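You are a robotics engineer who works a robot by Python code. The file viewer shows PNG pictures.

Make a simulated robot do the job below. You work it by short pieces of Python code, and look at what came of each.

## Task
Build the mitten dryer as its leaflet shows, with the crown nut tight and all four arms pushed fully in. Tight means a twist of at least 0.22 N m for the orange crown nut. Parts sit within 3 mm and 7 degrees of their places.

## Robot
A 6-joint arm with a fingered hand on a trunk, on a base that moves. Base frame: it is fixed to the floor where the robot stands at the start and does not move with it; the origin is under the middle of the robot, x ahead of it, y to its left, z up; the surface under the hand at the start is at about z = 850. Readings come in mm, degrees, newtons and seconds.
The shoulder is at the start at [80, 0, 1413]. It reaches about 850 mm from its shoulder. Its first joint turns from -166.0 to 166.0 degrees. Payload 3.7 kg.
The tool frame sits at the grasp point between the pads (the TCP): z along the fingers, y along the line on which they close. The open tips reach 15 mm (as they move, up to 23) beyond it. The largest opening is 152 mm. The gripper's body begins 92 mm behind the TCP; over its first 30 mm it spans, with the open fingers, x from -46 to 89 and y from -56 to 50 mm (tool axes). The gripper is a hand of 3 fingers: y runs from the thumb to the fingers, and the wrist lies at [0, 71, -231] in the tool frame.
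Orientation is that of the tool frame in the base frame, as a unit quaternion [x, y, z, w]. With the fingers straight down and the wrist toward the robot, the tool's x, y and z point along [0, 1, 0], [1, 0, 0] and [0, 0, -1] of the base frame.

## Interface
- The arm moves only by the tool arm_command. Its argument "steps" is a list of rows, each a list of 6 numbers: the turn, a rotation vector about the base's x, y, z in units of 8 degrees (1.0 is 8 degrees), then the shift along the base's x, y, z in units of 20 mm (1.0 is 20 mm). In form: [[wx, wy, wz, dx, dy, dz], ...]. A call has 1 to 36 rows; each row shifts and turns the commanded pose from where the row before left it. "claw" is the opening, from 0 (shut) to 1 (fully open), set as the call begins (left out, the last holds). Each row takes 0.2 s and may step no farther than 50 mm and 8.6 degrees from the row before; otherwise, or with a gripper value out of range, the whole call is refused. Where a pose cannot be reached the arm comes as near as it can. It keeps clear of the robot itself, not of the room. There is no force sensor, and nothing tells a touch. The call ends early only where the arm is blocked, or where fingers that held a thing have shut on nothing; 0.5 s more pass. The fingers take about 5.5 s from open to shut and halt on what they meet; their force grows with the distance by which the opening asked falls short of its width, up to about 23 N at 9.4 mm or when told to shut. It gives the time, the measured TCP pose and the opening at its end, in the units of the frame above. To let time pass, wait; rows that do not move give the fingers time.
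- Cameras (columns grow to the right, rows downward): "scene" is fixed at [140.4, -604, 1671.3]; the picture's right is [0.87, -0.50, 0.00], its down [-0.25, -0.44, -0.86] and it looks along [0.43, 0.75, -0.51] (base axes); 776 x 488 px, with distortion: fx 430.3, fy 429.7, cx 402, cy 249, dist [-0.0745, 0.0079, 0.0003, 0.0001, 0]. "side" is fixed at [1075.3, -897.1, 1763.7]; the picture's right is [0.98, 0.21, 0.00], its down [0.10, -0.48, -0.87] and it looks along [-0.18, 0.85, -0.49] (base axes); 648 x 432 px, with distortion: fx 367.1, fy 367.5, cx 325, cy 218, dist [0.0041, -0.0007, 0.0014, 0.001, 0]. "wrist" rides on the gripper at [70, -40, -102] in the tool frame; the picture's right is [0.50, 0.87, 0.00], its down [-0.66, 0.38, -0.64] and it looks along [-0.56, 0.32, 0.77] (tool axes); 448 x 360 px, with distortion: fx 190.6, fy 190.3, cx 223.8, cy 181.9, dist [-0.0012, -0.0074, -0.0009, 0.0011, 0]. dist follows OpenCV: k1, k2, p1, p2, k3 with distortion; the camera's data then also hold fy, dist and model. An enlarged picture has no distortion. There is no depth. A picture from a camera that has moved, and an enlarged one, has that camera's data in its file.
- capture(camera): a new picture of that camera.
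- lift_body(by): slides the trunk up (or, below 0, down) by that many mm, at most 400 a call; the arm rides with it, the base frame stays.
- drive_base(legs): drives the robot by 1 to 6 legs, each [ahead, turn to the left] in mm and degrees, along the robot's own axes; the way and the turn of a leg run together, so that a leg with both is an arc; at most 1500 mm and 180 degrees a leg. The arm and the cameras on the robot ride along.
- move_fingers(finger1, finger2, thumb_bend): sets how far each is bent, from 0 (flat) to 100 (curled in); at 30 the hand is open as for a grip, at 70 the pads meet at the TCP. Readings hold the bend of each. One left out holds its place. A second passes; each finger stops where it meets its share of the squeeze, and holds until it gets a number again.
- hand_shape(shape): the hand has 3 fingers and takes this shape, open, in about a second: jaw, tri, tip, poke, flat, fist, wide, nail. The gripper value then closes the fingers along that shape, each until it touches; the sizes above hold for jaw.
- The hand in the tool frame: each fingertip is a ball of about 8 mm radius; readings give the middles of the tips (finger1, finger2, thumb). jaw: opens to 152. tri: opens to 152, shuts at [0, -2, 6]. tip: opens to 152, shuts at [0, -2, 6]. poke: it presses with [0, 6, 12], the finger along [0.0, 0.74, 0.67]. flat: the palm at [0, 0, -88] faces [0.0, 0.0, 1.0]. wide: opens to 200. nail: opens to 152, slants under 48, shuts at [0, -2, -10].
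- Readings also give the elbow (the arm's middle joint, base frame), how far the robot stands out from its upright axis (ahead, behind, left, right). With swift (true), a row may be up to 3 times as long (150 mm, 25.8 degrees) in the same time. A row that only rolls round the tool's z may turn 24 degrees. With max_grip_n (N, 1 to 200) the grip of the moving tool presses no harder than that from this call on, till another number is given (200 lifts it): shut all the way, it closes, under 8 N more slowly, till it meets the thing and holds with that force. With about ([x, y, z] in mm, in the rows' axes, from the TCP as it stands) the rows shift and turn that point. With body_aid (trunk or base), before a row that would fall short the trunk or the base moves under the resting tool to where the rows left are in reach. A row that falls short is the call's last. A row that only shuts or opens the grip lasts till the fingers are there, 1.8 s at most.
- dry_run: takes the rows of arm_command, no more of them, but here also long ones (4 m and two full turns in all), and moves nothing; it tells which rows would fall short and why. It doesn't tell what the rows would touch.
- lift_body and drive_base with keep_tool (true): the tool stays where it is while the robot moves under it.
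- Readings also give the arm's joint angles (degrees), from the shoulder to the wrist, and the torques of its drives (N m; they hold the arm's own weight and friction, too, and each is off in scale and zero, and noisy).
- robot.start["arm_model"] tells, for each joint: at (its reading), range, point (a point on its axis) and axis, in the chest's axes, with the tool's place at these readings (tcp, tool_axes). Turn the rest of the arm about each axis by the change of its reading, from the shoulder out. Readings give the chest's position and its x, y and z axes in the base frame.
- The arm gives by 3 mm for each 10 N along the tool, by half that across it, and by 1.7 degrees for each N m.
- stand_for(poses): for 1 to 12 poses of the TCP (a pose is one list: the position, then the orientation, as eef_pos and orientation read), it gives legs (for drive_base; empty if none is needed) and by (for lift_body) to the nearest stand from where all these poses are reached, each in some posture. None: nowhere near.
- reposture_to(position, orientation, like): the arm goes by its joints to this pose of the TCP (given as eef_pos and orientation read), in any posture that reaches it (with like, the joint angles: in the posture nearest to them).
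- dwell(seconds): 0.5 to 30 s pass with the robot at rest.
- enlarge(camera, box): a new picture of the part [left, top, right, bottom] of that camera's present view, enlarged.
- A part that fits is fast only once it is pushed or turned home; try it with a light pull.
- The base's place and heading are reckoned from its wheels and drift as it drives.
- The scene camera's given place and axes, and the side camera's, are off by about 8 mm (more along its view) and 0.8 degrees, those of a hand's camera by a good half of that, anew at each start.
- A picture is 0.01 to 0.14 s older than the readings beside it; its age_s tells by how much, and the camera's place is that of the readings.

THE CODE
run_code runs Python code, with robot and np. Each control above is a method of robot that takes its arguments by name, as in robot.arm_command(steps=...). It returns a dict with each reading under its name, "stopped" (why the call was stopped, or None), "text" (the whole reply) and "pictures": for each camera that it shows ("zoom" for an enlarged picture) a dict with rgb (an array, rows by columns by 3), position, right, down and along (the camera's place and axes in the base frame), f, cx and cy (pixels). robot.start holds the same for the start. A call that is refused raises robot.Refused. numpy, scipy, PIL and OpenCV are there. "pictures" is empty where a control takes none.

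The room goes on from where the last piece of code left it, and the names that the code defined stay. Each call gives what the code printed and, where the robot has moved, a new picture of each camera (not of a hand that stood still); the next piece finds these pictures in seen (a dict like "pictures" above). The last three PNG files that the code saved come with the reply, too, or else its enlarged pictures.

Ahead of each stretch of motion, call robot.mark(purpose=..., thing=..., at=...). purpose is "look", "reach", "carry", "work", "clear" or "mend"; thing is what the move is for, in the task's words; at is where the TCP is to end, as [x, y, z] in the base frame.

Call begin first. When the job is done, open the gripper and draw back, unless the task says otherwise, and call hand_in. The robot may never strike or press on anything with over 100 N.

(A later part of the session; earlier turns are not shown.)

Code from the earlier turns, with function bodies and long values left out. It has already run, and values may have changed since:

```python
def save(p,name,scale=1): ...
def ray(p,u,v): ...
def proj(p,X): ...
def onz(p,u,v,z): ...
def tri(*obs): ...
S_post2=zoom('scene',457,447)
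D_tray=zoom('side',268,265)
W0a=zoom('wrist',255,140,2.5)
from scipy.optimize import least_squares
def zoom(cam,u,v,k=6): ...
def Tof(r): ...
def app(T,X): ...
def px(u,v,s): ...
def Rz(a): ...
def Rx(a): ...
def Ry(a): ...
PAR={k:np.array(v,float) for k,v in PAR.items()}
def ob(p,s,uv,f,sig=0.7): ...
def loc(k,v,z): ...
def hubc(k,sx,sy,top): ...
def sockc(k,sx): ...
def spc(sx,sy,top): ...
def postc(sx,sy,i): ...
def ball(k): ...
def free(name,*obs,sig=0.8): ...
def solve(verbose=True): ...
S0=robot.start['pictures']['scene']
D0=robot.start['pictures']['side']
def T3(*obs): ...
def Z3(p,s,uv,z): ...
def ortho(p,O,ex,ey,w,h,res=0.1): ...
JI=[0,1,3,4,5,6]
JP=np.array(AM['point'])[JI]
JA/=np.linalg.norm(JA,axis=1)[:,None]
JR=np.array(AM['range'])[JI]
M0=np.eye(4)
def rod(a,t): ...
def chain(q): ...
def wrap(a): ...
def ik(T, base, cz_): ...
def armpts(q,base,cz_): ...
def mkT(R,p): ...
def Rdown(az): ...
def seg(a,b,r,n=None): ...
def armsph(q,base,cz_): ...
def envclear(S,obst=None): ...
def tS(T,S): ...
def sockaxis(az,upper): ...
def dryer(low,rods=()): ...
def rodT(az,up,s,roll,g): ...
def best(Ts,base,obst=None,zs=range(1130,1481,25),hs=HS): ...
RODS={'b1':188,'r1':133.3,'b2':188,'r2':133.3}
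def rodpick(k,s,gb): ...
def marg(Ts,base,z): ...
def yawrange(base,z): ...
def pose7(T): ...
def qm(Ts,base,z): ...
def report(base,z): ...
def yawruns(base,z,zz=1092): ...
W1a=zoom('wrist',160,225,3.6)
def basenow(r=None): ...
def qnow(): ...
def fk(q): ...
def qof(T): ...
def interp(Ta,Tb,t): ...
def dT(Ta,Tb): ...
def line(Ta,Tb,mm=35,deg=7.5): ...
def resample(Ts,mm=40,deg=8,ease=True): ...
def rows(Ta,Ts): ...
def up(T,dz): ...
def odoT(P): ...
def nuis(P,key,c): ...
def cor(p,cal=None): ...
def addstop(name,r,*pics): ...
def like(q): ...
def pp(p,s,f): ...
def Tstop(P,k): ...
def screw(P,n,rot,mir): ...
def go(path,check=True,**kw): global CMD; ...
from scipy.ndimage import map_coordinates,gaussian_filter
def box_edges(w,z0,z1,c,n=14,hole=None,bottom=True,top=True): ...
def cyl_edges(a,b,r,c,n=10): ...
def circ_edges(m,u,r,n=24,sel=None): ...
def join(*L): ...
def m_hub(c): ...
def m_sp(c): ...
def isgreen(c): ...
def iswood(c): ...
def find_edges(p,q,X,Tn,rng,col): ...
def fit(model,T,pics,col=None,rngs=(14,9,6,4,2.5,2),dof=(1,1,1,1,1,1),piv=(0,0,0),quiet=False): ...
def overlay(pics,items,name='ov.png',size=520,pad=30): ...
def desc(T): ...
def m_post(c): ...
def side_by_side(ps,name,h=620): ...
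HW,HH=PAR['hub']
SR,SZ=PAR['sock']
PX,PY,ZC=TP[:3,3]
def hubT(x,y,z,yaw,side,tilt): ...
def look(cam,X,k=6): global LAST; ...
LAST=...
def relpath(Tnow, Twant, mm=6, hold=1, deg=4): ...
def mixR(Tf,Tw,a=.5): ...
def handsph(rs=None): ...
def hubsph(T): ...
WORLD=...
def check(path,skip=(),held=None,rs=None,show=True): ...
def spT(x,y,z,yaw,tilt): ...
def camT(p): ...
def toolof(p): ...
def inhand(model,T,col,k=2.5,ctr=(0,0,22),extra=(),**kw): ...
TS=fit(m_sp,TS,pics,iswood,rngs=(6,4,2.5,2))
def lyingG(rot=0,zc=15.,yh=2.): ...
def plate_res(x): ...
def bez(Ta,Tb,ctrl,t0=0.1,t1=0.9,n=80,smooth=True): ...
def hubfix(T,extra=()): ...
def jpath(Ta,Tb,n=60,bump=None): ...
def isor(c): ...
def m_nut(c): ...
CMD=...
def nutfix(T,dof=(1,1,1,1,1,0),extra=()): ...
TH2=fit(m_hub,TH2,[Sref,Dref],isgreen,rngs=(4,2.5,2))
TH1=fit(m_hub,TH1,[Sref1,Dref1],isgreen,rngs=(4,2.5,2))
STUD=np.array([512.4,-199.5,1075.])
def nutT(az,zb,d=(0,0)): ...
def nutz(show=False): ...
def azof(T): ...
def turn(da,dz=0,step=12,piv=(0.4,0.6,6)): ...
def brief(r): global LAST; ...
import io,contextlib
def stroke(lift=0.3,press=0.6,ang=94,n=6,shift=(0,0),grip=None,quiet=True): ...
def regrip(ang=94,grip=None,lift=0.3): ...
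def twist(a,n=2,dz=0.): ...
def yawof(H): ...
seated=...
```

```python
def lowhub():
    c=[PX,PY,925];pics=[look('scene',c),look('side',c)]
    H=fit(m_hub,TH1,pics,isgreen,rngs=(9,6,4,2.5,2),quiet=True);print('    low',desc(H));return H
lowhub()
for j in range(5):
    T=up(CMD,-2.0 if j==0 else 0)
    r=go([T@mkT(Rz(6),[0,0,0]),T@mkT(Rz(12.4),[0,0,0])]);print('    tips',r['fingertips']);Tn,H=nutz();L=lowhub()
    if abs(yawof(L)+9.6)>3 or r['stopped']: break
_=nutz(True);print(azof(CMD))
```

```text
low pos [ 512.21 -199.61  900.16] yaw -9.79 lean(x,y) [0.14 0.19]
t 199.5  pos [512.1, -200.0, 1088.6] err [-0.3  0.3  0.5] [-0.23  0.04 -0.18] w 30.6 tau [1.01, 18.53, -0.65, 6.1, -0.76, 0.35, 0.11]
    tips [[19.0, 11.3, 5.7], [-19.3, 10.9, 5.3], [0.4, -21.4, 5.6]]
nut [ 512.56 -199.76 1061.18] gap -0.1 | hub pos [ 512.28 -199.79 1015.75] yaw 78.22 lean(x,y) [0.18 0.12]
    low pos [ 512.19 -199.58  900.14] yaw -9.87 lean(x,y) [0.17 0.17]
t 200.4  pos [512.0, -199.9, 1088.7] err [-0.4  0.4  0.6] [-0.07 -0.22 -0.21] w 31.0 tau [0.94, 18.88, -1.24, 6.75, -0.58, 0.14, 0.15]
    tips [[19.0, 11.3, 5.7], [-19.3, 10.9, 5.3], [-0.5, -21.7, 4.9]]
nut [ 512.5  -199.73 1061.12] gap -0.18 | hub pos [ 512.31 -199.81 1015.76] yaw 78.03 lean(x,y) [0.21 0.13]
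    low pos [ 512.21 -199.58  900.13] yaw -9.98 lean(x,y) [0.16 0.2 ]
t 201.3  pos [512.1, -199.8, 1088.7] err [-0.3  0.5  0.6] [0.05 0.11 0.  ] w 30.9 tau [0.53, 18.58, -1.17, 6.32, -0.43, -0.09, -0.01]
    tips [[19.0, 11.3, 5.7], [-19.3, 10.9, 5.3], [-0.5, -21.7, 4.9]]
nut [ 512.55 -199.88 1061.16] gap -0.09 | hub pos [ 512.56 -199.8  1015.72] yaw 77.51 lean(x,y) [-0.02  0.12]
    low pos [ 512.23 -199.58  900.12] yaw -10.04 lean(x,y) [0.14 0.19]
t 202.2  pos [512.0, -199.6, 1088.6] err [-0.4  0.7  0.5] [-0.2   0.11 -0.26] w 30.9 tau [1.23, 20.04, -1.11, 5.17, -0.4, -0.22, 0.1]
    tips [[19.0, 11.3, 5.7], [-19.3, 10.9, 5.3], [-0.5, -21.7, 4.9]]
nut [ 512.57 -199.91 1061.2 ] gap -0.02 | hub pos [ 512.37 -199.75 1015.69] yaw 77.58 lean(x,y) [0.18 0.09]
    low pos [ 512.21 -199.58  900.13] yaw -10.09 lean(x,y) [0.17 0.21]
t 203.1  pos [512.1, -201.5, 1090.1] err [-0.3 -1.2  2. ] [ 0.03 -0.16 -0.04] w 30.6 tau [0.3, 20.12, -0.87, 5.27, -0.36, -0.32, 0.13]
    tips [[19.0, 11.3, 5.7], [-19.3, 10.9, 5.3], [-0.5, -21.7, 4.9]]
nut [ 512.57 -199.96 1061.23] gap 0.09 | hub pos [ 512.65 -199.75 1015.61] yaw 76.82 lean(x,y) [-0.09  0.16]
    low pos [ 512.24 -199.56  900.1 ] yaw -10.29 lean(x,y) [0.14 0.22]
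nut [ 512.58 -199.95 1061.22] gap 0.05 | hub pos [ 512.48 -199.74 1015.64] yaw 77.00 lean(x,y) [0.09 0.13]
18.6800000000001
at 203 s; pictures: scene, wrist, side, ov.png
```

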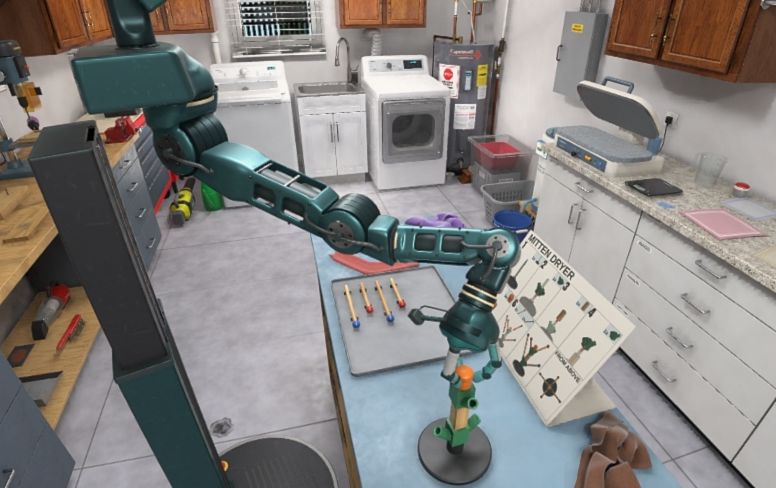

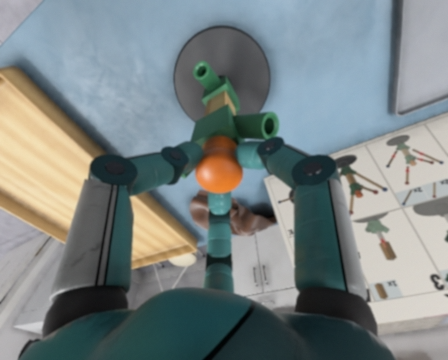

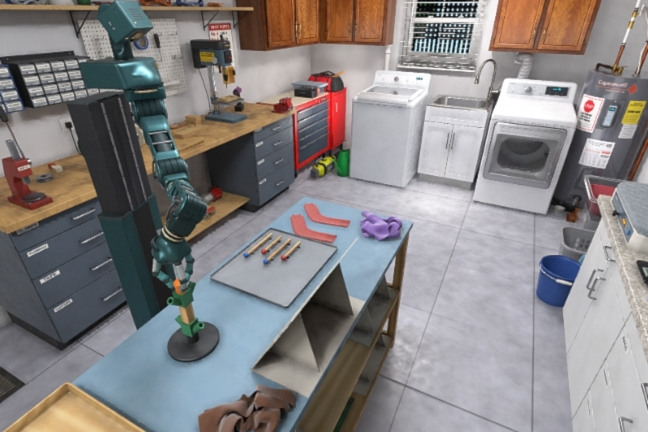

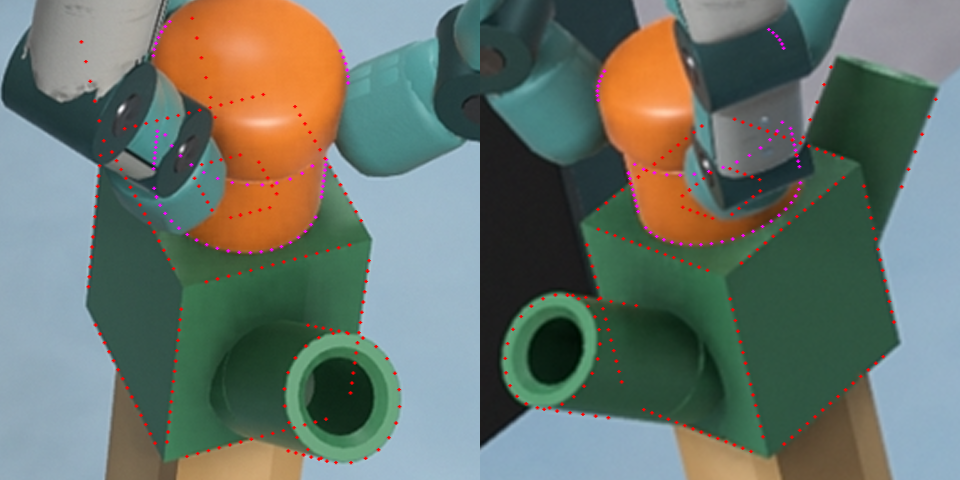

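```python
regrip(lift=1.5,grip=20)
for j in range(6):
    T=up(CMD,-2.0 if j==0 else 0)
    r=go([T@mkT(Rz(7.8),[0,0,0]),T@mkT(Rz(15.6),[0,0,0])]);print('    tips',r['fingertips']);Tn,H=nutz();L=lowhub()
    if abs(yawof(L)+10)>3 or r['stopped'] or yawof(H)-yawof(L)<85.5 or r['joint torques'][6]>0.45: break
_=nutz(True);print(azof(CMD))
```

```text
regrip 30.3 [0.08, 19.89, -0.7, 7.82, -0.05, 0.7, 0.09] [[19.0, 11.4, 6.5], [-19.5, 11.6, 5.9], [0.1, -22.9, 4.8]]
t 207.7  pos [511.6, -200.4, 1090.5] err [-0.8 -0.1  2.9] [-0.01  0.23  0.03] w 30.3 tau [0.73, 18.17, -0.61, 6.76, -0.15, 0.54, 0.12]
    tips [[19.0, 11.4, 6.5], [-19.9, 12.6, 4.4], [0.4, -20.5, 5.3]]
nut [ 512.64 -199.66 1060.9 ] gap -0.29 | hub pos [ 512.55 -199.74 1015.66] yaw 76.35 lean(x,y) [0.04 0.13]
    low pos [ 512.25 -199.52  900.11] yaw -10.63 lean(x,y) [0.17 0.16]
t 208.5  pos [512.5, -200.7, 1089.9] err [ 0.1 -0.4  2.3] [-0.36 -0.2   0.26] w 30.3 tau [-0.59, 18.63, -0.61, 6.53, 0.02, 0.38, 0.38]
    tips [[19.0, 11.4, 6.5], [-20.8, 11.3, 4.9], [0.4, -20.5, 5.3]]
nut [ 512.5  -199.78 1061.05] gap -0.11 | hub pos [ 512.52 -199.71 1015.63] yaw 76.12 lean(x,y) [0.08 0.1 ]
    low pos [ 512.24 -199.49  900.1 ] yaw -10.77 lean(x,y) [0.18 0.14]
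t 209.3  pos [512.4, -200.4, 1089.8] err [-0.  -0.1  2.2] [-0.11  0.02  0.47] w 30.3 tau [-0.52, 19.44, -0.72, 5.44, -0.28, 0.3, 0.47]
    tips [[19.0, 11.4, 6.5], [-20.8, 11.3, 4.9], [0.4, -20.5, 5.3]]
nut [ 512.51 -199.82 1060.99] gap -0.07 | hub pos [ 512.67 -199.74 1015.53] yaw 75.70 lean(x,y) [-0.    0.15]
    low pos [ 512.32 -199.48  900.08] yaw -10.88 lean(x,y) [0.09 0.16]
nut [ 512.53 -199.8  1060.96] gap -0.11 | hub pos [ 512.68 -199.74 1015.53] yaw 75.69 lean(x,y) [-0.    0.14]
65.88000000000012
at 209 s; pictures: scene, wrist, side, ov.png
```

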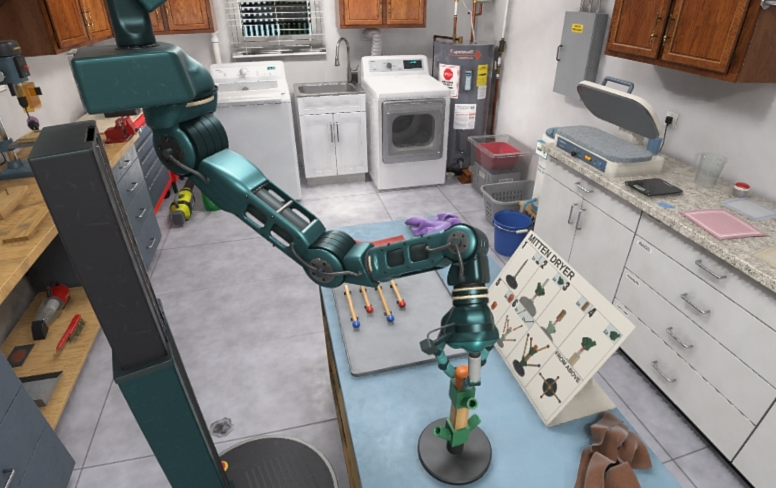

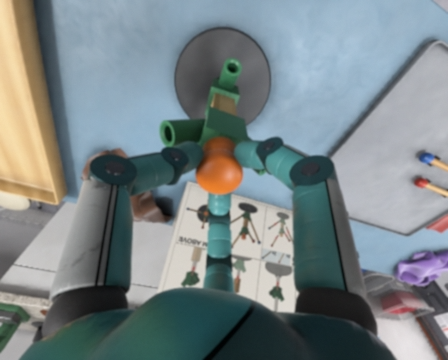

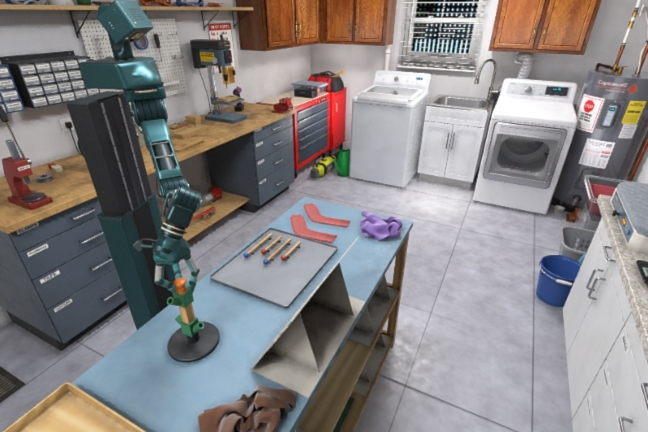

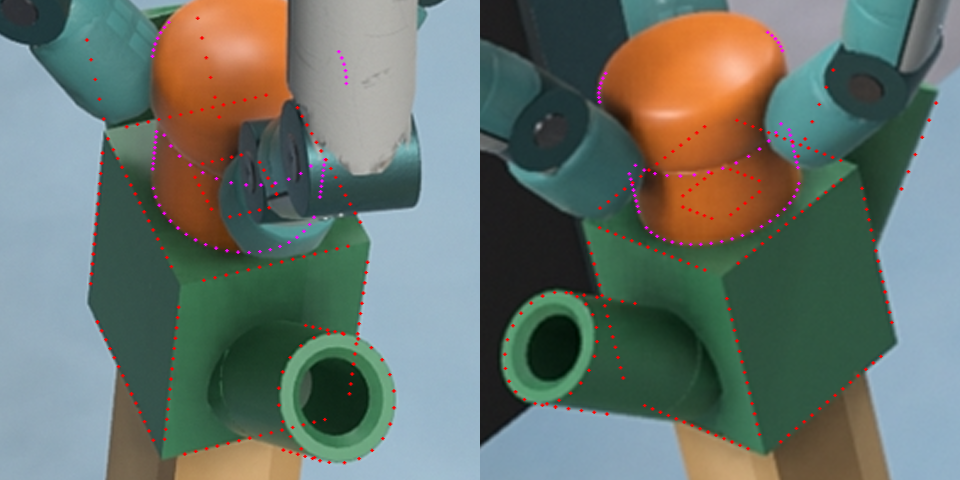

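```python
def jac(q,pt):
    b,z=basenow();Bm=mkT(Rz(b[2]),[b[0],b[1],z]);c=chain(q);J=[]
    for i in range(6):
        T=Bm@c[i];a=T[:3,:3]@JA[i];p=app(T,JP[i]);J.append(np.r_[np.cross(a,(pt-p)/1000),a])
    return np.array(J)
Jt=jac(qnow(),app(CMD,[0,0,6]));now=np.array(LAST['joint torques'])[JI]
print(np.linalg.inv(Jt)[5])
for base_ in ([-0.78,22.05,7.72,-0.3,0.16,0.18],[1.09,20.78,6.86,-1.28,-0.18,-0.09],[0.12,22.12,8.54,-0.71,0.48,0.11],[1.01,18.53,6.1,-0.76,0.35,0.11]):
    print(np.linalg.solve(Jt,now-np.array(base_)))
c=[PX,PY,980];pics=[look('scene',c),look('side',c)]
TS=fit(m_sp,TS,pics,iswood,rngs=(4,2.5,2));print(desc(TS))
Sb=zoom('scene',457,447)
def pol(p):
    im=ortho(p,[PX,PY,865],[1,0,0],[0,1,0],170,170,0.33).astype(float).mean(2);return np.clip((im-gaussian_filter(im,12))*14+128,0,255).astype(np.uint8)
save(np.hstack([pol(S_post2),pol(Sb)]),'a.png')
```

```text
[ 0.06 -0.22  0.46  0.38  0.36 -0.92]
[ 5.53 -6.64 -7.45  0.94  1.28 -0.67]
[ 7.67 -4.71 -5.95  0.83  0.74 -0.42]
[10.19 -9.15 -8.35  1.96  2.18 -1.12]
[ 8.07 -4.46 -0.64  1.26  1.38 -0.76]
fit [('scene', 65, 146, 0.15), ('side', 69, 146, 0.22)]
pos [ 512.65 -199.34  945.66] yaw -12.43 lean(x,y) [-0.18 -0.2 ]
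at 209 s; pictures: a.png
```

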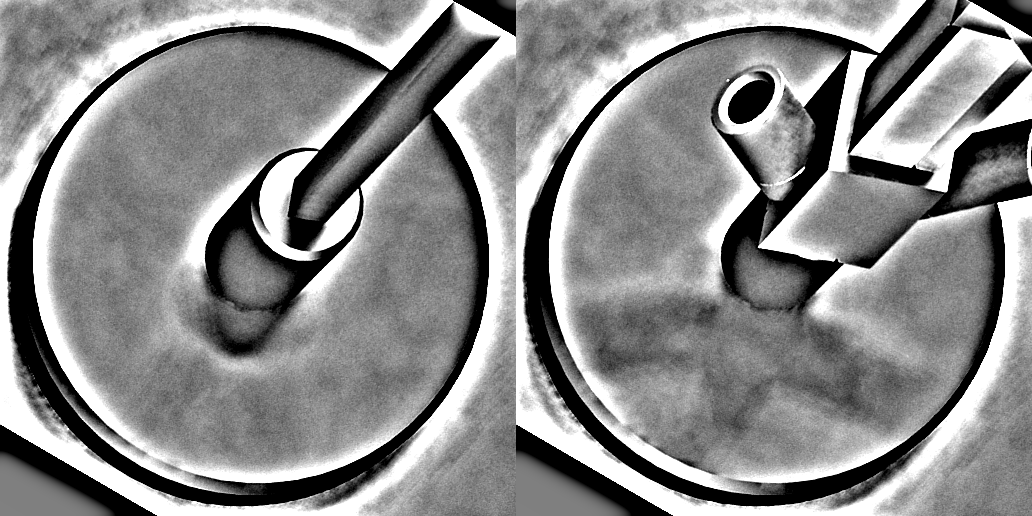

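```python
r=twist(9,2);Tn,H=nutz();L=lowhub()
Jt=jac(qnow(),app(CMD,[0,0,6]));now=np.array(LAST['joint torques'])[JI]
base_=np.array([0.3,22.2,7.5,-0.77,0.1,0.06]);sg=np.array([1,1,.7,.35,.25,.07])
Aw=np.vstack([Jt/sg[:,None],np.diag([1/5,1/5,1/15,1/.2,1/.2,1/2])]);w=np.linalg.lstsq(Aw,np.r_[(now-base_)/sg,np.zeros(6)],rcond=None)[0];print(w,np.sqrt(np.diag(np.linalg.inv(Aw.T@Aw))))
```

```text
t 210.1  pos [512.5, -200.2, 1089.8] err [0.1 0.1 2.2] [ 0.04 -0.25  0.71] w 30.3 tau [0.82, 19.34, -0.57, 6.3, -0.32, -0.01, 0.6]
    tips [[19.0, 11.4, 6.5], [-20.8, 11.3, 4.9], [0.4, -20.5, 5.3]]
nut [ 512.49 -199.73 1060.87] gap -0.17 | hub pos [ 512.72 -199.71 1015.5 ] yaw 75.55 lean(x,y) [-0.03  0.14]
    low pos [ 512.31 -199.49  900.09] yaw -10.93 lean(x,y) [0.11 0.17]
[ 1.33 -0.93 -5.97  0.01 -0.04 -0.47] [1.11 1.28 1.61 0.19 0.19 0.14]
at 210 s; pictures: scene, wrist, side, 452_zoom.png, 453_zoom.png, 454_zoom.png
```

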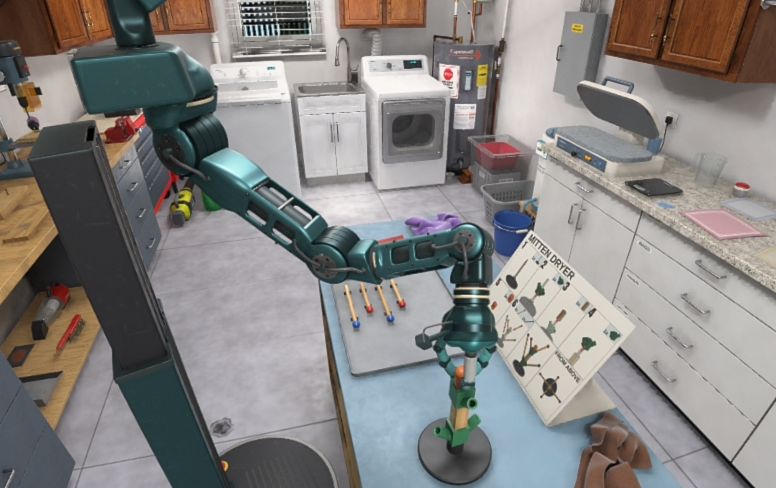

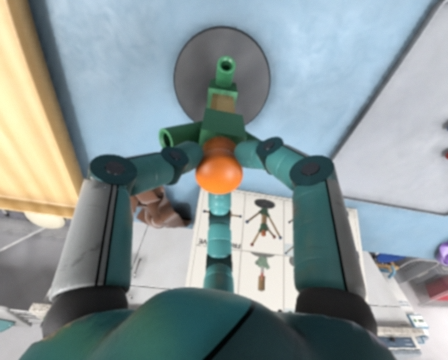

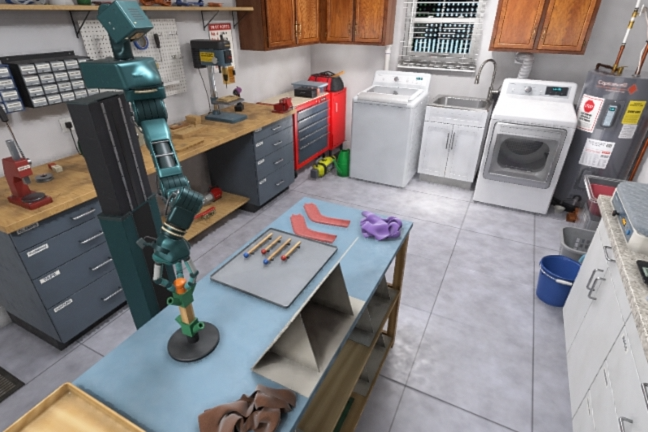

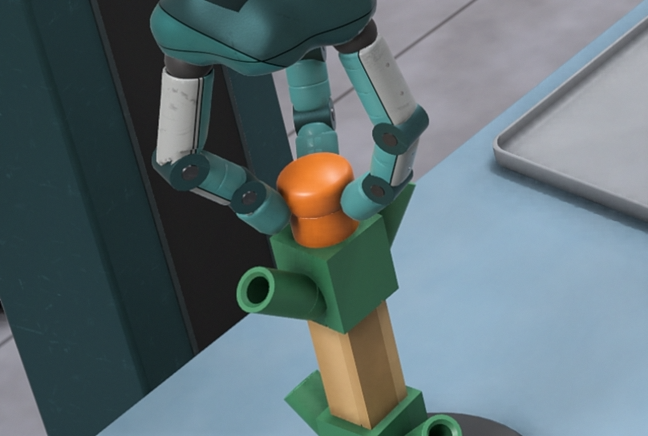

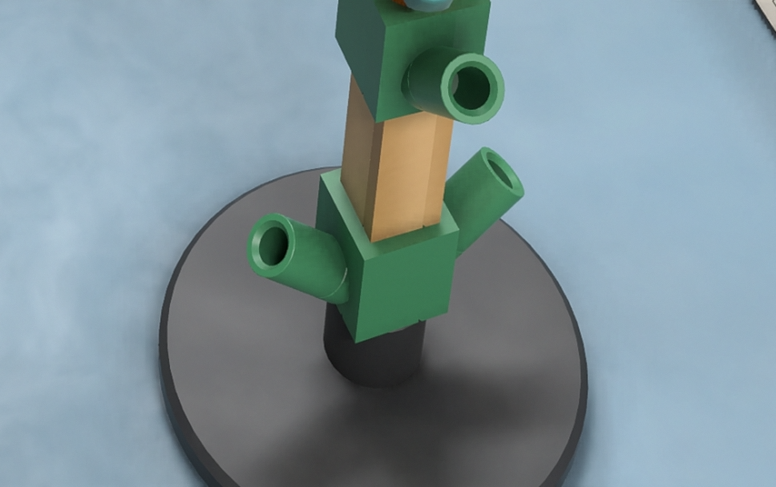

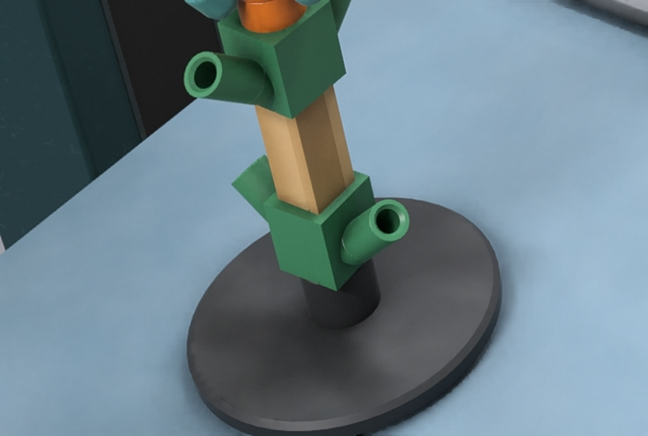

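```python
robot.mark(purpose='clear',thing='orange crown nut',at=[float(x) for x in CMD[:3,3]+[0,0,40]])
r=go([up(CMD,1.5)]*2+[up(CMD,4),up(CMD,16),up(CMD,36)],claw=0.3)
Tn,TH2=nutz(True);TH1=lowhub()
WORLD['hub1']=hubsph(TH1);WORLD['hub2']=hubsph(TH2);WORLD['nut']=seg([*STUD[:2],1072],[*STUD[:2],1084],17)
zb=PAR['zb'][0];RT0={}
for k,uv,uv2,uv3 in [('b1',(895,146),(693,65),(735,76)),('r1',(1025,322),(804,97),(930,205)),('b2',(1138,475),(917,130),(1106,321)),('r2',(1236,605),(1033,163),(1264,426))]:
    e=T3((W0a,3,uv),(D_tray,2,uv2),(W1a,3,uv3));d=e[0][:2]-PAR[k];print(k,e,np.linalg.norm(d),np.degrees(np.arctan2(d[1],d[0])))
RAZ=74.9
def socket(H,s): return app(H,[s*SR,0,SZ]),H[:3,:3]@np.array([s,0,1])/2**.5
RO=np.array([0,-4.,5.])
def rodT(H,sd,s,roll,g):
    m,a=socket(H,sd);x=-a*s;z=H[:3,:3]@np.array([sd,0,-1])/2**.5;z=rod(a,roll)@z
    R=np.stack([x,np.cross(z,x),z],1);return mkT(R,m+g*a-R@RO)
def rodpick(k,s,gb,roll=0):
    R=rod(Rz(RAZ)[:,0],roll)@Rdown(RAZ-90*s);return mkT(R,np.r_[PAR[k],zb]+gb*Rz(RAZ)[:,0]-R@RO)
def vis(T,X,extra=None):
    q,m=qof(T);S=np.vstack([tS(T,handsph((18,18,15))),armsph(q,*basenow())]);out=[]
    for p in (S0,D0):
        o=cor(p)['position'];d=(o-X)/np.linalg.norm(o-X);v=S[:,:3]-X;t=np.clip(v@d,0,None);out.append(round((np.linalg.norm(v-t[:,None]*d,axis=1)-S[:,3]).min()))
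    return out
for k in RODS: print(k,[(s,ro,round(qof(rodpick(k,s,65,ro))[1]),round(qof(rodpick(k,s,65,ro))[0][5]) if qof(rodpick(k,s,65,ro))[0] is not None else None) for s in (1,-1) for ro in (0,-15)])
for nm,H,sd,g in (('low+x',TH1,1,80),('low-x',TH1,-1,80),('up+y',TH2,1,46),('up-y',TH2,-1,46)):
    print(nm)
    for s in (1,-1):
        for roll in range(-120,121,15):
            Ts=[rodT(H,sd,s,roll,g),rodT(H,sd,s,roll,g+50)];o=check(Ts,rs=(18,18,30),show=False)
            if min(x[0] for x in o)>6 and min(x[1] for x in o)>6:
                m,a=socket(H,sd);print('  ',s,roll,o,qof(Ts[0])[0].round(),vis(rodT(H,sd,s,roll,g+40),m+5*a))
```

```text
t 211.5  pos [512.3, -199.9, 1122.7] err [-0.1  0.4 -0.9] [ 0.19 -0.18 -0.12] w 46.4 tau [0.29, 21.34, -0.95, 7.18, -0.59, 0.17, 0.13]
nut [ 512.53 -199.83 1061.23] gap -0.03 | hub pos [ 512.72 -199.76 1015.72] yaw 75.91 lean(x,y) [-0.06  0.2 ]
    low pos [ 512.31 -199.47  900.14] yaw -10.84 lean(x,y) [0.11 0.15]
b1 (array([550.31, 437.32, 866.68]), [0.3, 0.2, 0.3]) 188.89212155604704 74.63995521669042
r1 (array([598.55, 424.23, 866.84]), [0.3, 0.2, 0.1]) 134.09612469540266 74.59478748524926
b2 (array([646.86, 411.03, 867.03]), [0.3, 0.2, 0.3]) 189.00748912427954 74.57583092903286
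r2 (array([694.81, 398.22, 867.24]), [0.1, 0.4, 0.3]) 134.35045703958863 74.69424708671666
b1 [(1, 0, -15, 27), (1, -15, -7, 28), (-1, 0, 27, -145), (-1, -15, 41, -126)]
r1 [(1, 0, -4, 28), (1, -15, -1, 32), (-1, 0, 31, -141), (-1, -15, 47, -125)]
b2 [(1, 0, 3, 17), (1, -15, 0, 21), (-1, 0, 19, -153), (-1, -15, 32, -140)]
r2 [(1, 0, -99, None), (1, -15, 9, 22), (-1, 0, 26, -146), (-1, -15, 40, -132)]
low+x
   -1 -75 [(29, 26, 'sp'), (32, 48, 'hub2')] [ 36.  28.  55. -31. -34.  98.] [69, 37]
   -1 -60 [(40, 13, 'sp'), (44, 38, 'hub2')] [ 43.  25.  69.   4. -45.  66.] [62, 34]
low-x
   1 90 [(23, 37, 'sp'), (20, 60, 'hub2')] [ 36.  17.  64. -62. -92.  48.] [49, 76]
   1 105 [(36, 40, 'hub1'), (36, 71, 'hub2')] [ 37.  11.  63. -75. -79.  56.] [52, 76]
   1 120 [(39, 24, 'env'), (52, 59, 'env')] [ 42.   9.  55. -94. -67.  70.] [54, 76]
   -1 45 [(41, 7, 'hub2'), (29, 51, 'nut')] [  36.   22.   62.  -89.  -69. -131.] [51, 76]
   -1 60 [(53, 19, 'hub2'), (41, 57, 'nut')] [  36.   15.   64. -105.  -61. -119.] [57, 76]
   -1 75 [(37, 29, 'hub2'), (42, 66, 'hub2')] [  38.   10.   61. -127.  -58. -100.] [58, 76]
   -1 90 [(11, 40, 'hub1'), (10, 76, 'hub2')] [  44.    9.   50. -153.  -63.  -79.] [60, 76]
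up+y
   1 -120 [(7, 13, 'hub2'), (13, 53, 'hub2')] [  48.    9.   54. -157.  -74.   43.] [48, 48]
   1 -90 [(14, 13, 'hub2'), (15, 53, 'hub2')] [ 67.   2.  81. 150. -39.  87.] [48, 48]
   1 -75 [(37, 13, 'hub2'), (31, 53, 'hub2')] [ 73.   6.  86. 114. -42. 121.] [48, 48]
   1 -60 [(30, 13, 'hub2'), (18, 53, 'hub2')] [ 76.  13.  86.  92. -53. 142.] [25, 48]
   1 -45 [(20, 13, 'hub2'), (8, 45, 'nut')] [ 76.  23.  82.  80. -67. 152.] [-4, 48]
   -1 -120 [(54, 13, 'hub2'), (50, 53, 'hub2')] [ 70.   3.  83.  84. -61. -45.] [45, 48]
   -1 -105 [(35, 12, 'hub2'), (35, 53, 'hub2')] [ 75.   9.  87.  71. -80. -34.] [42, 48]
   -1 -90 [(18, 12, 'hub2'), (16, 51, 'nut')] [ 77.  16.  85.  64. -97. -28.] [35, 48]
up-y
   1 75 [(50, 9, 'nut'), (54, 44, 'nut')] [ 74.  21.  88.  13. -55. -75.] [4, 30]
   1 90 [(42, 12, 'hub2'), (46, 51, 'nut')] [  80.   24.   73.   42.  -47. -101.] [-4, 33]
   1 105 [(23, 12, 'hub2'), (15, 53, 'hub2')] [  83.   34.   45.   76.  -49. -137.] [-8, 35]
   -1 15 [(50, 12, 'hub2'), (55, 47, 'nut')] [ 61.  24.  95.  22. -55. 108.] [-6, 29]
   -1 30 [(49, 13, 'hub2'), (53, 53, 'hub2')] [ 69.  21.  93.  50. -54.  87.] [-11, 35]
   -1 45 [(55, 13, 'hub2'), (53, 53, 'hub2')] [ 76.  21.  84.  77. -60.  64.] [0, 36]
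   -1 60 [(42, 13, 'hub2'), (41, 53, 'hub2')] [ 81.  27.  65.  97. -73.  45.] [6, 38]
at 211 s; pictures: scene, wrist, side, ov.png
```

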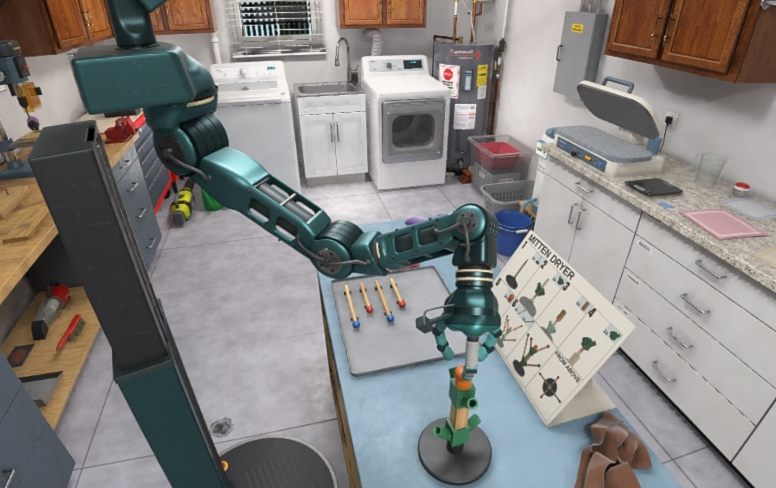

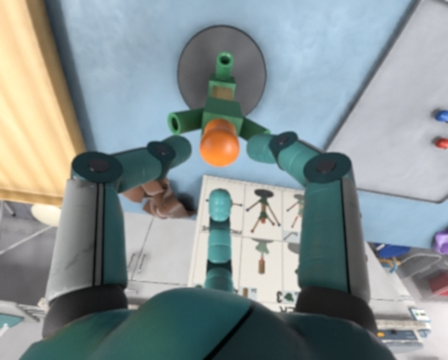

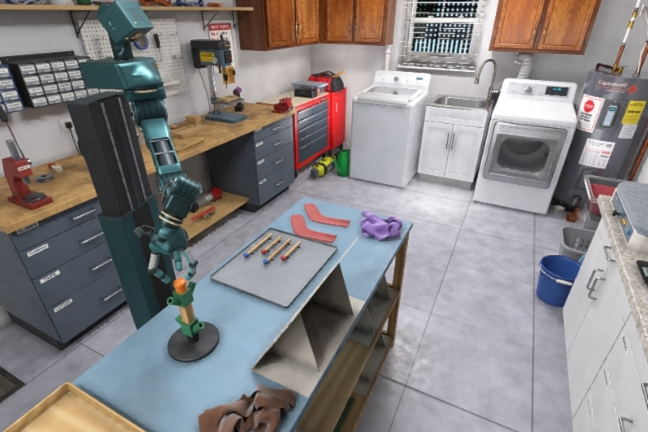

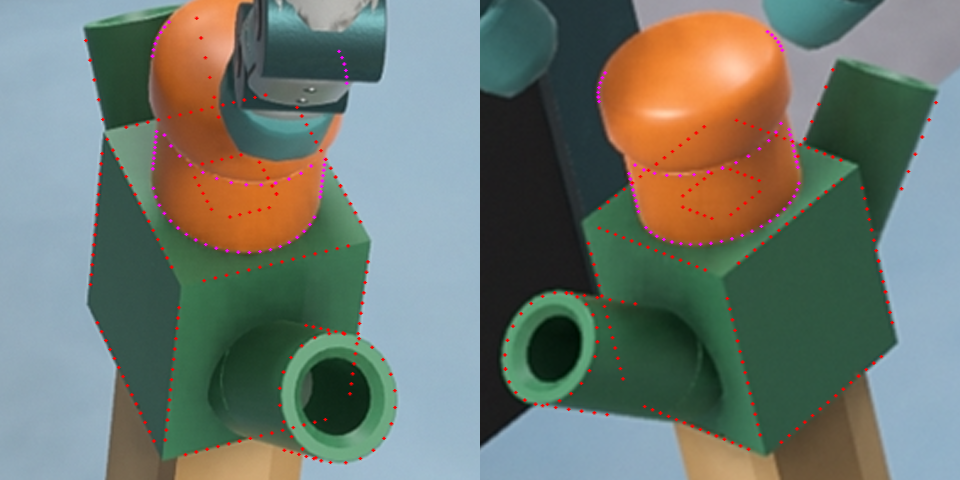

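```python
from scipy.optimize import minimize
from math import comb
RAZ=74.63;RODS={'b1':189,'r1':134.2,'b2':189,'r2':134.2}
def plan(Ta,Tb,skip=(),held=None,rs=(18,18,29),va=None,vb=None,clr=45,n=24,init=None):
    qa,qb=qof(Ta)[0],qof(Tb)[0];b,z=basenow();Bm=mkT(Rz(b[2]),[b[0],b[1],z])
    hs=handsph(rs);hs=hs if held is None else np.vstack([hs,held]);O=np.vstack([o for k,o in WORLD.items() if k not in skip])
    from scipy.spatial import cKDTree
    tree=cKDTree(O[:,:3])
    def Bz(t): return np.array([[comb(4,i)*x**i*(1-x)**(4-i) for i in range(5)] for x in t])
    def clear(T,q):
        S=np.vstack([tS(T,hs),armsph(q,b,z)[6:]]);d,i=tree.query(S[:,:3]);return min((d-S[:,3]-O[i,3]).min(),envclear(S))
    ts=np.linspace(0,1,n);Bt=Bz(ts);lin=np.linspace(qa,qb,5);ca,cb=clear(Ta,qa),clear(Tb,qb)
    need=np.minimum(clr,np.minimum(ca+ts*200,cb+(1-ts)*200))
    def ctrl(x): C=lin.copy();C[1:4]+=x.reshape(3,6);return C
    def res(x):
        Q=Bt@ctrl(x);Ts=[Bm@chain(q)[5]@M0 for q in Q];P=np.array([T[:3,3] for T in Ts]);Rm=np.array([T[:3,:3].ravel() for T in Ts])
        c=np.array([clear(T,q) for T,q in zip(Ts,Q)])
        lim=np.maximum(0,np.maximum(JR[:,0]+8-Q,Q-JR[:,1]+8))[1:-1].ravel()
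        return np.r_[np.diff(P,axis=0).ravel()/45,np.diff(Rm,axis=0).ravel()*57.3/1.414/8,np.diff(Q,axis=0).ravel()/20,np.diff(P,2,axis=0).ravel()/25,np.maximum(0,need-c)/4,lim/2,np.maximum(0,Q[:,4]+25)/3,np.maximum(0,32-Q[:,2])/3]
    s=least_squares(res,np.zeros(18) if init is None else init,diff_step=None,x_scale=10,max_nfev=25)
    Ea=Ta@np.linalg.inv(fk(qa));Eb=Tb@np.linalg.inv(fk(qb));tt=np.linspace(0,1,100)
    return [interp(Ea@fk(q),Eb@fk(q),t) for q,t in zip(Bz(tt)@ctrl(s.x),tt)]
def approach(k,gb,pre=()):
    Tg=rodpick(k,-1,gb);Tp=up(Tg,np.array([0,0,40])+4*Tg[:3,1]);T0_=pre[-1] if len(pre) else CMD
    path=resample([CMD]+list(pre)+plan(T0_,Tp),mm=46,deg=8.3)+[up(Tg,np.array([0,0,dz])+dy*Tg[:3,1]) for dz,dy in ((25,4),(12,4),(3,3),(0,1))]
    return Tg,path
import time;t_=time.time()
Tg,path=approach('r2',58);print(time.time()-t_,len(path));o=check(path,rs=(18,18,29));d=robot.dry_run(steps=rows(CMD,path));print(d['text'])
print(np.array([T[:3,3] for T in path]).round().astype(int).tolist())
```

```text
4.717015504837036 20
[(12, 18, 'nut'), (11, 27, 'nut'), (10, 50, 'nut'), (11, 71, 'hub2'), (13, 91, 'hub2'), (15, 116, 'hub2'), (18, 135, 'hub2'), (21, 148, 'hub2'), (24, 161, 'env'), (28, 142, 'b2'), (29, 111, 'b2'), (27, 82, 'r2'), (26, 55, 'r2'), (24, 39, 'r2'), (23, 32, 'r2'), (22, 27, 'r2'), (23, 14, 'r2'), (24, 4, 'r2'), (25, 0, 'r2'), (25, -2, 'r2')]
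every row is in reach
fingertips at the last pose, as now bent (base frame): [[647.0, 304.0, 866.0], [662.0, 356.0, 866.0], [700.0, 317.0, 866.0]]
[[523, -189, 1131], [542, -165, 1139], [565, -130, 1136], [583, -94, 1123], [598, -58, 1103], [610, -23, 1082], [621, 13, 1060], [630, 49, 1038], [638, 86, 1017], [645, 124, 998], [651, 163, 981], [658, 202, 964], [663, 242, 949], [666, 282, 933], [667, 311, 920], [667, 327, 912], [667, 327, 897], [667, 327, 884], [668, 326, 875], [670, 326, 872]]
at 211 s; pictures: scene, wrist, side
```

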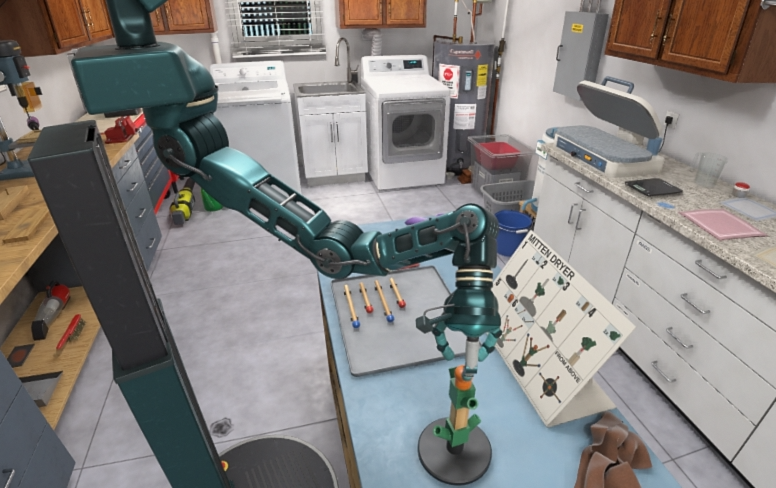

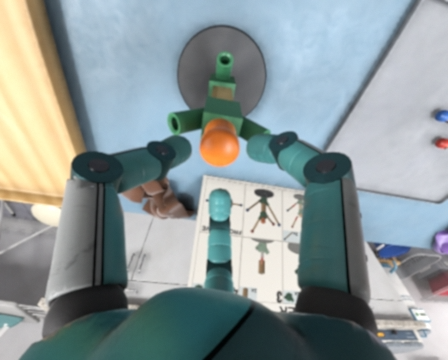

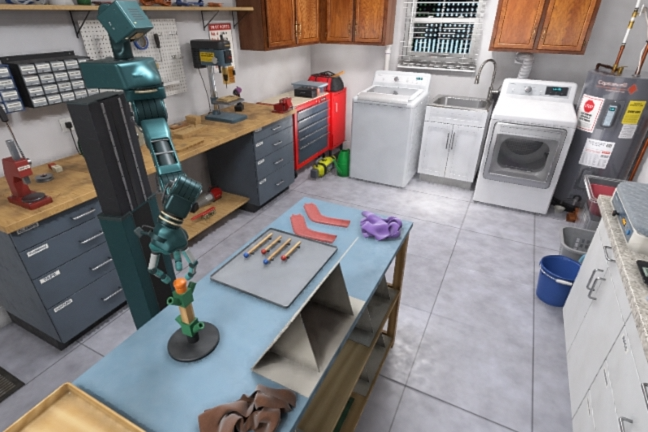

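```python
for k,uvs in [('r2',[(848,822),(1126,642)]),('b2',[(611,812),(1023,517)])]:
    print(k,[round(float((Z3(W0a,3,uv,866)[:2]-PAR[k])@Rz(RAZ)[:2,0]),1) for uv in uvs])
def isrod(c): return iswood(c)|((c[...,0]>c[...,1]*1.6)&(c[...,0]>c[...,2]*1.6))|((c[...,2]>c[...,0]*1.7)&(c[...,2]>c[...,1]*1.35))
def mk_rod(L,z0=3,tip=True):
    def m(c):
        bc=np.array([0,0,L]);u=(c-bc)/np.linalg.norm(c-bc);h=np.array([c[0],c[1],0]);h/=np.linalg.norm(h)
        l=[cyl_edges([0,0,z0],[0,0,L-16],5.9,c,int((L-z0)/3.5)),circ_edges(bc,u,11.2,28,lambda d:d[2]>-.6)]
        if tip: l.append(circ_edges(np.array([0,0,0.6]),[0,0,1],5.6,20,lambda d:(d@h)*np.sign(c[2])>.3))
        return join(*l)
    return m
def frameZ(p,z):
    z=np.array(z,float)/np.linalg.norm(z);x=np.cross([0,0,1.],z);x/=np.linalg.norm(x);return mkT(np.stack([x,np.cross(z,x),z],1),p)
def rodtray(k): return frameZ(np.r_[PAR[k],zb]+RODS[k]*Rz(RAZ)[:,0],-Rz(RAZ)[:,0])
def rodwrist(k,T,show=True,model=None,**kw):
    m=model or mk_rod(RODS[k]);p=zoom('wrist',222,150,1.8)
    Tw=fit(m,T,[p],isrod,dof=(1,1,1,1,1,0),piv=(0,0,RODS[k]/2),**kw);G=np.linalg.inv(toolof(p))@Tw
    t=-G[0,3]/G[0,2];print('in tool: tip',G[:3,3],'dir',np.degrees(G[1:3,2]),'at x=0',app(G,[0,0,t]))
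    if show: overlay([p],[(m,Tw)],size=600,pad=15)
    return G,Tw,p
def brief(r):
    global LAST
    LAST=r;w,d=dT(CMD,Tof(r))
    print('t',r['time_s'],r['stopped'] or '','pos',r['eef_pos'],'err',d.round(1),w.round(2),'tau',r['joint torques'],'tips',r['fingertips'])
Tg,path=approach('r2',60)
robot.mark(purpose='reach',thing='first red arm',at=[float(x) for x in Tg[:3,3]])
r=robot.move_fingers(finger1=64.7,finger2=64.7,thumb_bend=59);brief(r)
r=go(path,max_grip_n=18)
G,Tw,p=rodwrist('r2',rodtray('r2'))
```

```text
r2 [25.1, 109.5]
b2 [35.0, 164.1]
t 212.4  pos [512.7, -200.1, 1123.1] err [ 0.3  0.2 -0.5] [ 0.19 -0.18 -0.12] tau [0.48, 21.08, -0.9, 7.03, -0.63, 0.28, -0.04] tips [[16.9, 10.2, 5.4], [-17.4, 9.8, 7.2], [0.0, -29.3, 6.1]]
t 216.7  pos [669.2, 328.7, 873.1] err [-1.2  0.9  0.7] [-0.05  0.25 -0.41] tau [1.3, 13.9, -0.33, 7.44, -0.33, 0.35, 0.14] tips [[16.9, 10.2, 5.4], [-17.4, 9.8, 7.2], [0.0, -29.3, 6.1]]
fit [('wrist', 82, 102, 0.19)]
in tool: tip [-72.79  -5.85   6.29] dir [-0.81 -1.53] at x=0 [ 0.   -6.88  4.34]
at 217 s; pictures: scene, wrist, side, ov.png
```

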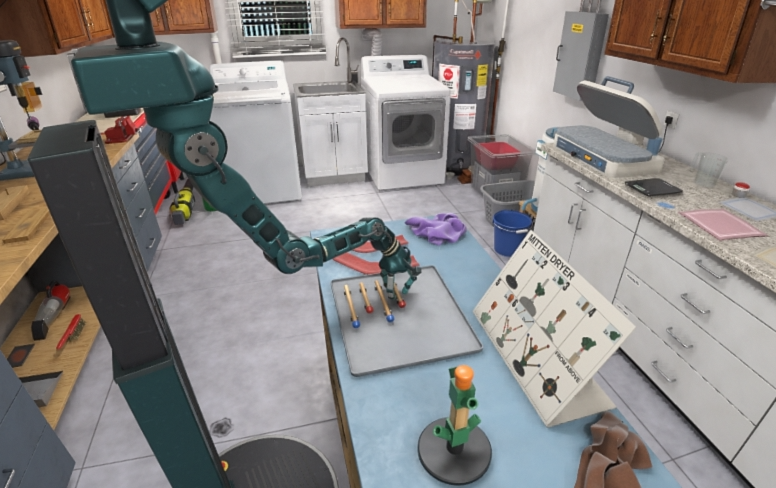

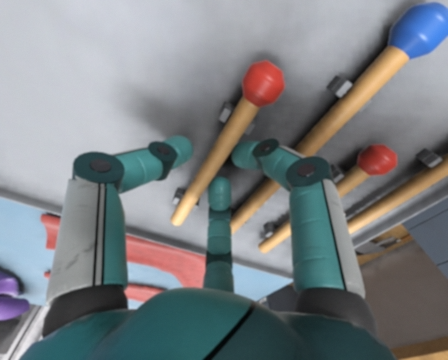

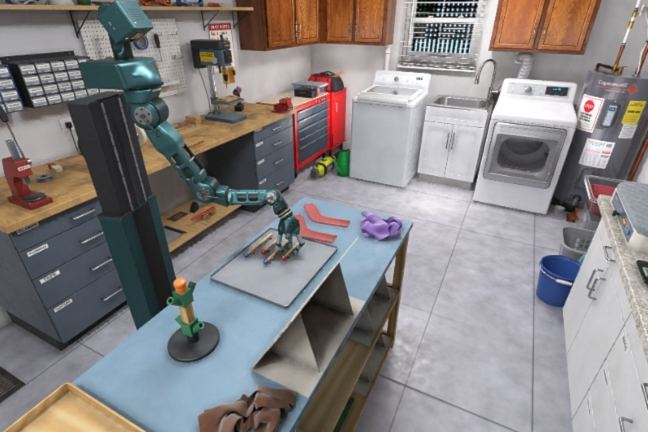

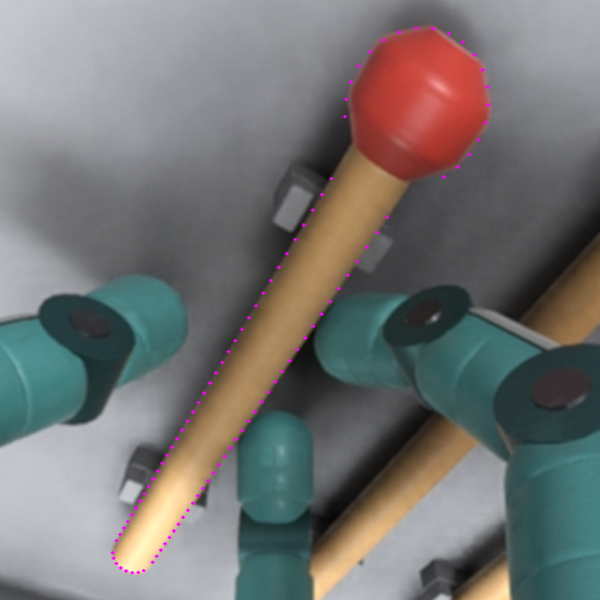

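```python
r=go([up(CMD,-2.9*CMD[:3,1])])
r=robot.move_fingers(thumb_bend=70);brief(r)
robot.mark(purpose='carry',thing='first red arm',at=[float(x) for x in rodT(TH2,-1,-1,45,42)[:3,3]])
r=go([CMD,CMD,up(CMD,2),up(CMD,6),up(CMD,11)])
def rodfixed(k,T,extra=(),wrist=True,model=None,rngs=(14,9,6,4,2.5,2),zc=None):
    m=model or mk_rod(RODS[k]);c=app(T,[0,0,zc if zc is not None else RODS[k]/2-15]);pics=[look('scene',c),look('side',c)]
    Tf=fit(m,T,pics,isrod,dof=(1,1,1,1,1,0),piv=(0,0,RODS[k]/2),rngs=rngs);pics.append(zoom('wrist',222,160,1.6));G=np.linalg.inv(toolof(pics[2]))@Tf
    print('fixed tip',Tf[:3,3],'dir',Tf[:3,2].round(3).tolist(),'in tool',G[:3,3],np.degrees(G[1:3,2]));overlay(pics,[(m,Tf)]+list(extra));return Tf,pics
T=up(rodtray('r2'),11)
G,Tw,p=rodwrist('r2',T,False);Tf,pics=rodfixed('r2',T)
```

```text
t 217.2  pos [672.7, 328.1, 872.6] err [-0.5  1.1  0.2] [-0.07  0.09 -0.41] tau [0.4, 14.09, -0.58, 7.8, -0.34, 0.5, 0.05] tips [[16.9, 10.2, 5.4], [-17.4, 9.8, 7.2], [0.0, -29.3, 6.1]]
t 218.5  pos [673.5, 326.9, 873.2] err [ 0.3 -0.1  0.8] [-0.09 -0.07 -0.32] tau [0.27, 13.53, -1.33, 6.4, -0.07, -0.07, -0.03] tips [[17.8, 9.7, 5.8], [-17.9, 11.3, 6.9], [0.4, -12.7, 8.6]]
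t 220.0  pos [672.5, 327.0, 884.0] err [-0.7 -0.   0.6] [-0.23  0.11 -0.48] tau [1.13, 13.72, -1.31, 8.72, -0.25, 0.31, 0.05] tips [[17.8, 11.8, 6.5], [-17.9, 11.3, 6.9], [1.0, -11.2, 6.7]]
fit [('wrist', 82, 102, 0.25)]
in tool: tip [-73.    -0.06   3.92] dir [-0.75 -1.33] at x=0 [ 0.   -1.02  2.23]
fit [('scene', 52, 106, 0.23), ('side', 65, 104, 0.25)]
fixed tip [692.45 398.87 880.61] dir [-0.267, -0.964, 0.003] in tool [-75.87  -1.06   2.31] [-0.38 -0.07]
at 220 s; pictures: scene, wrist, side, ov.png
```

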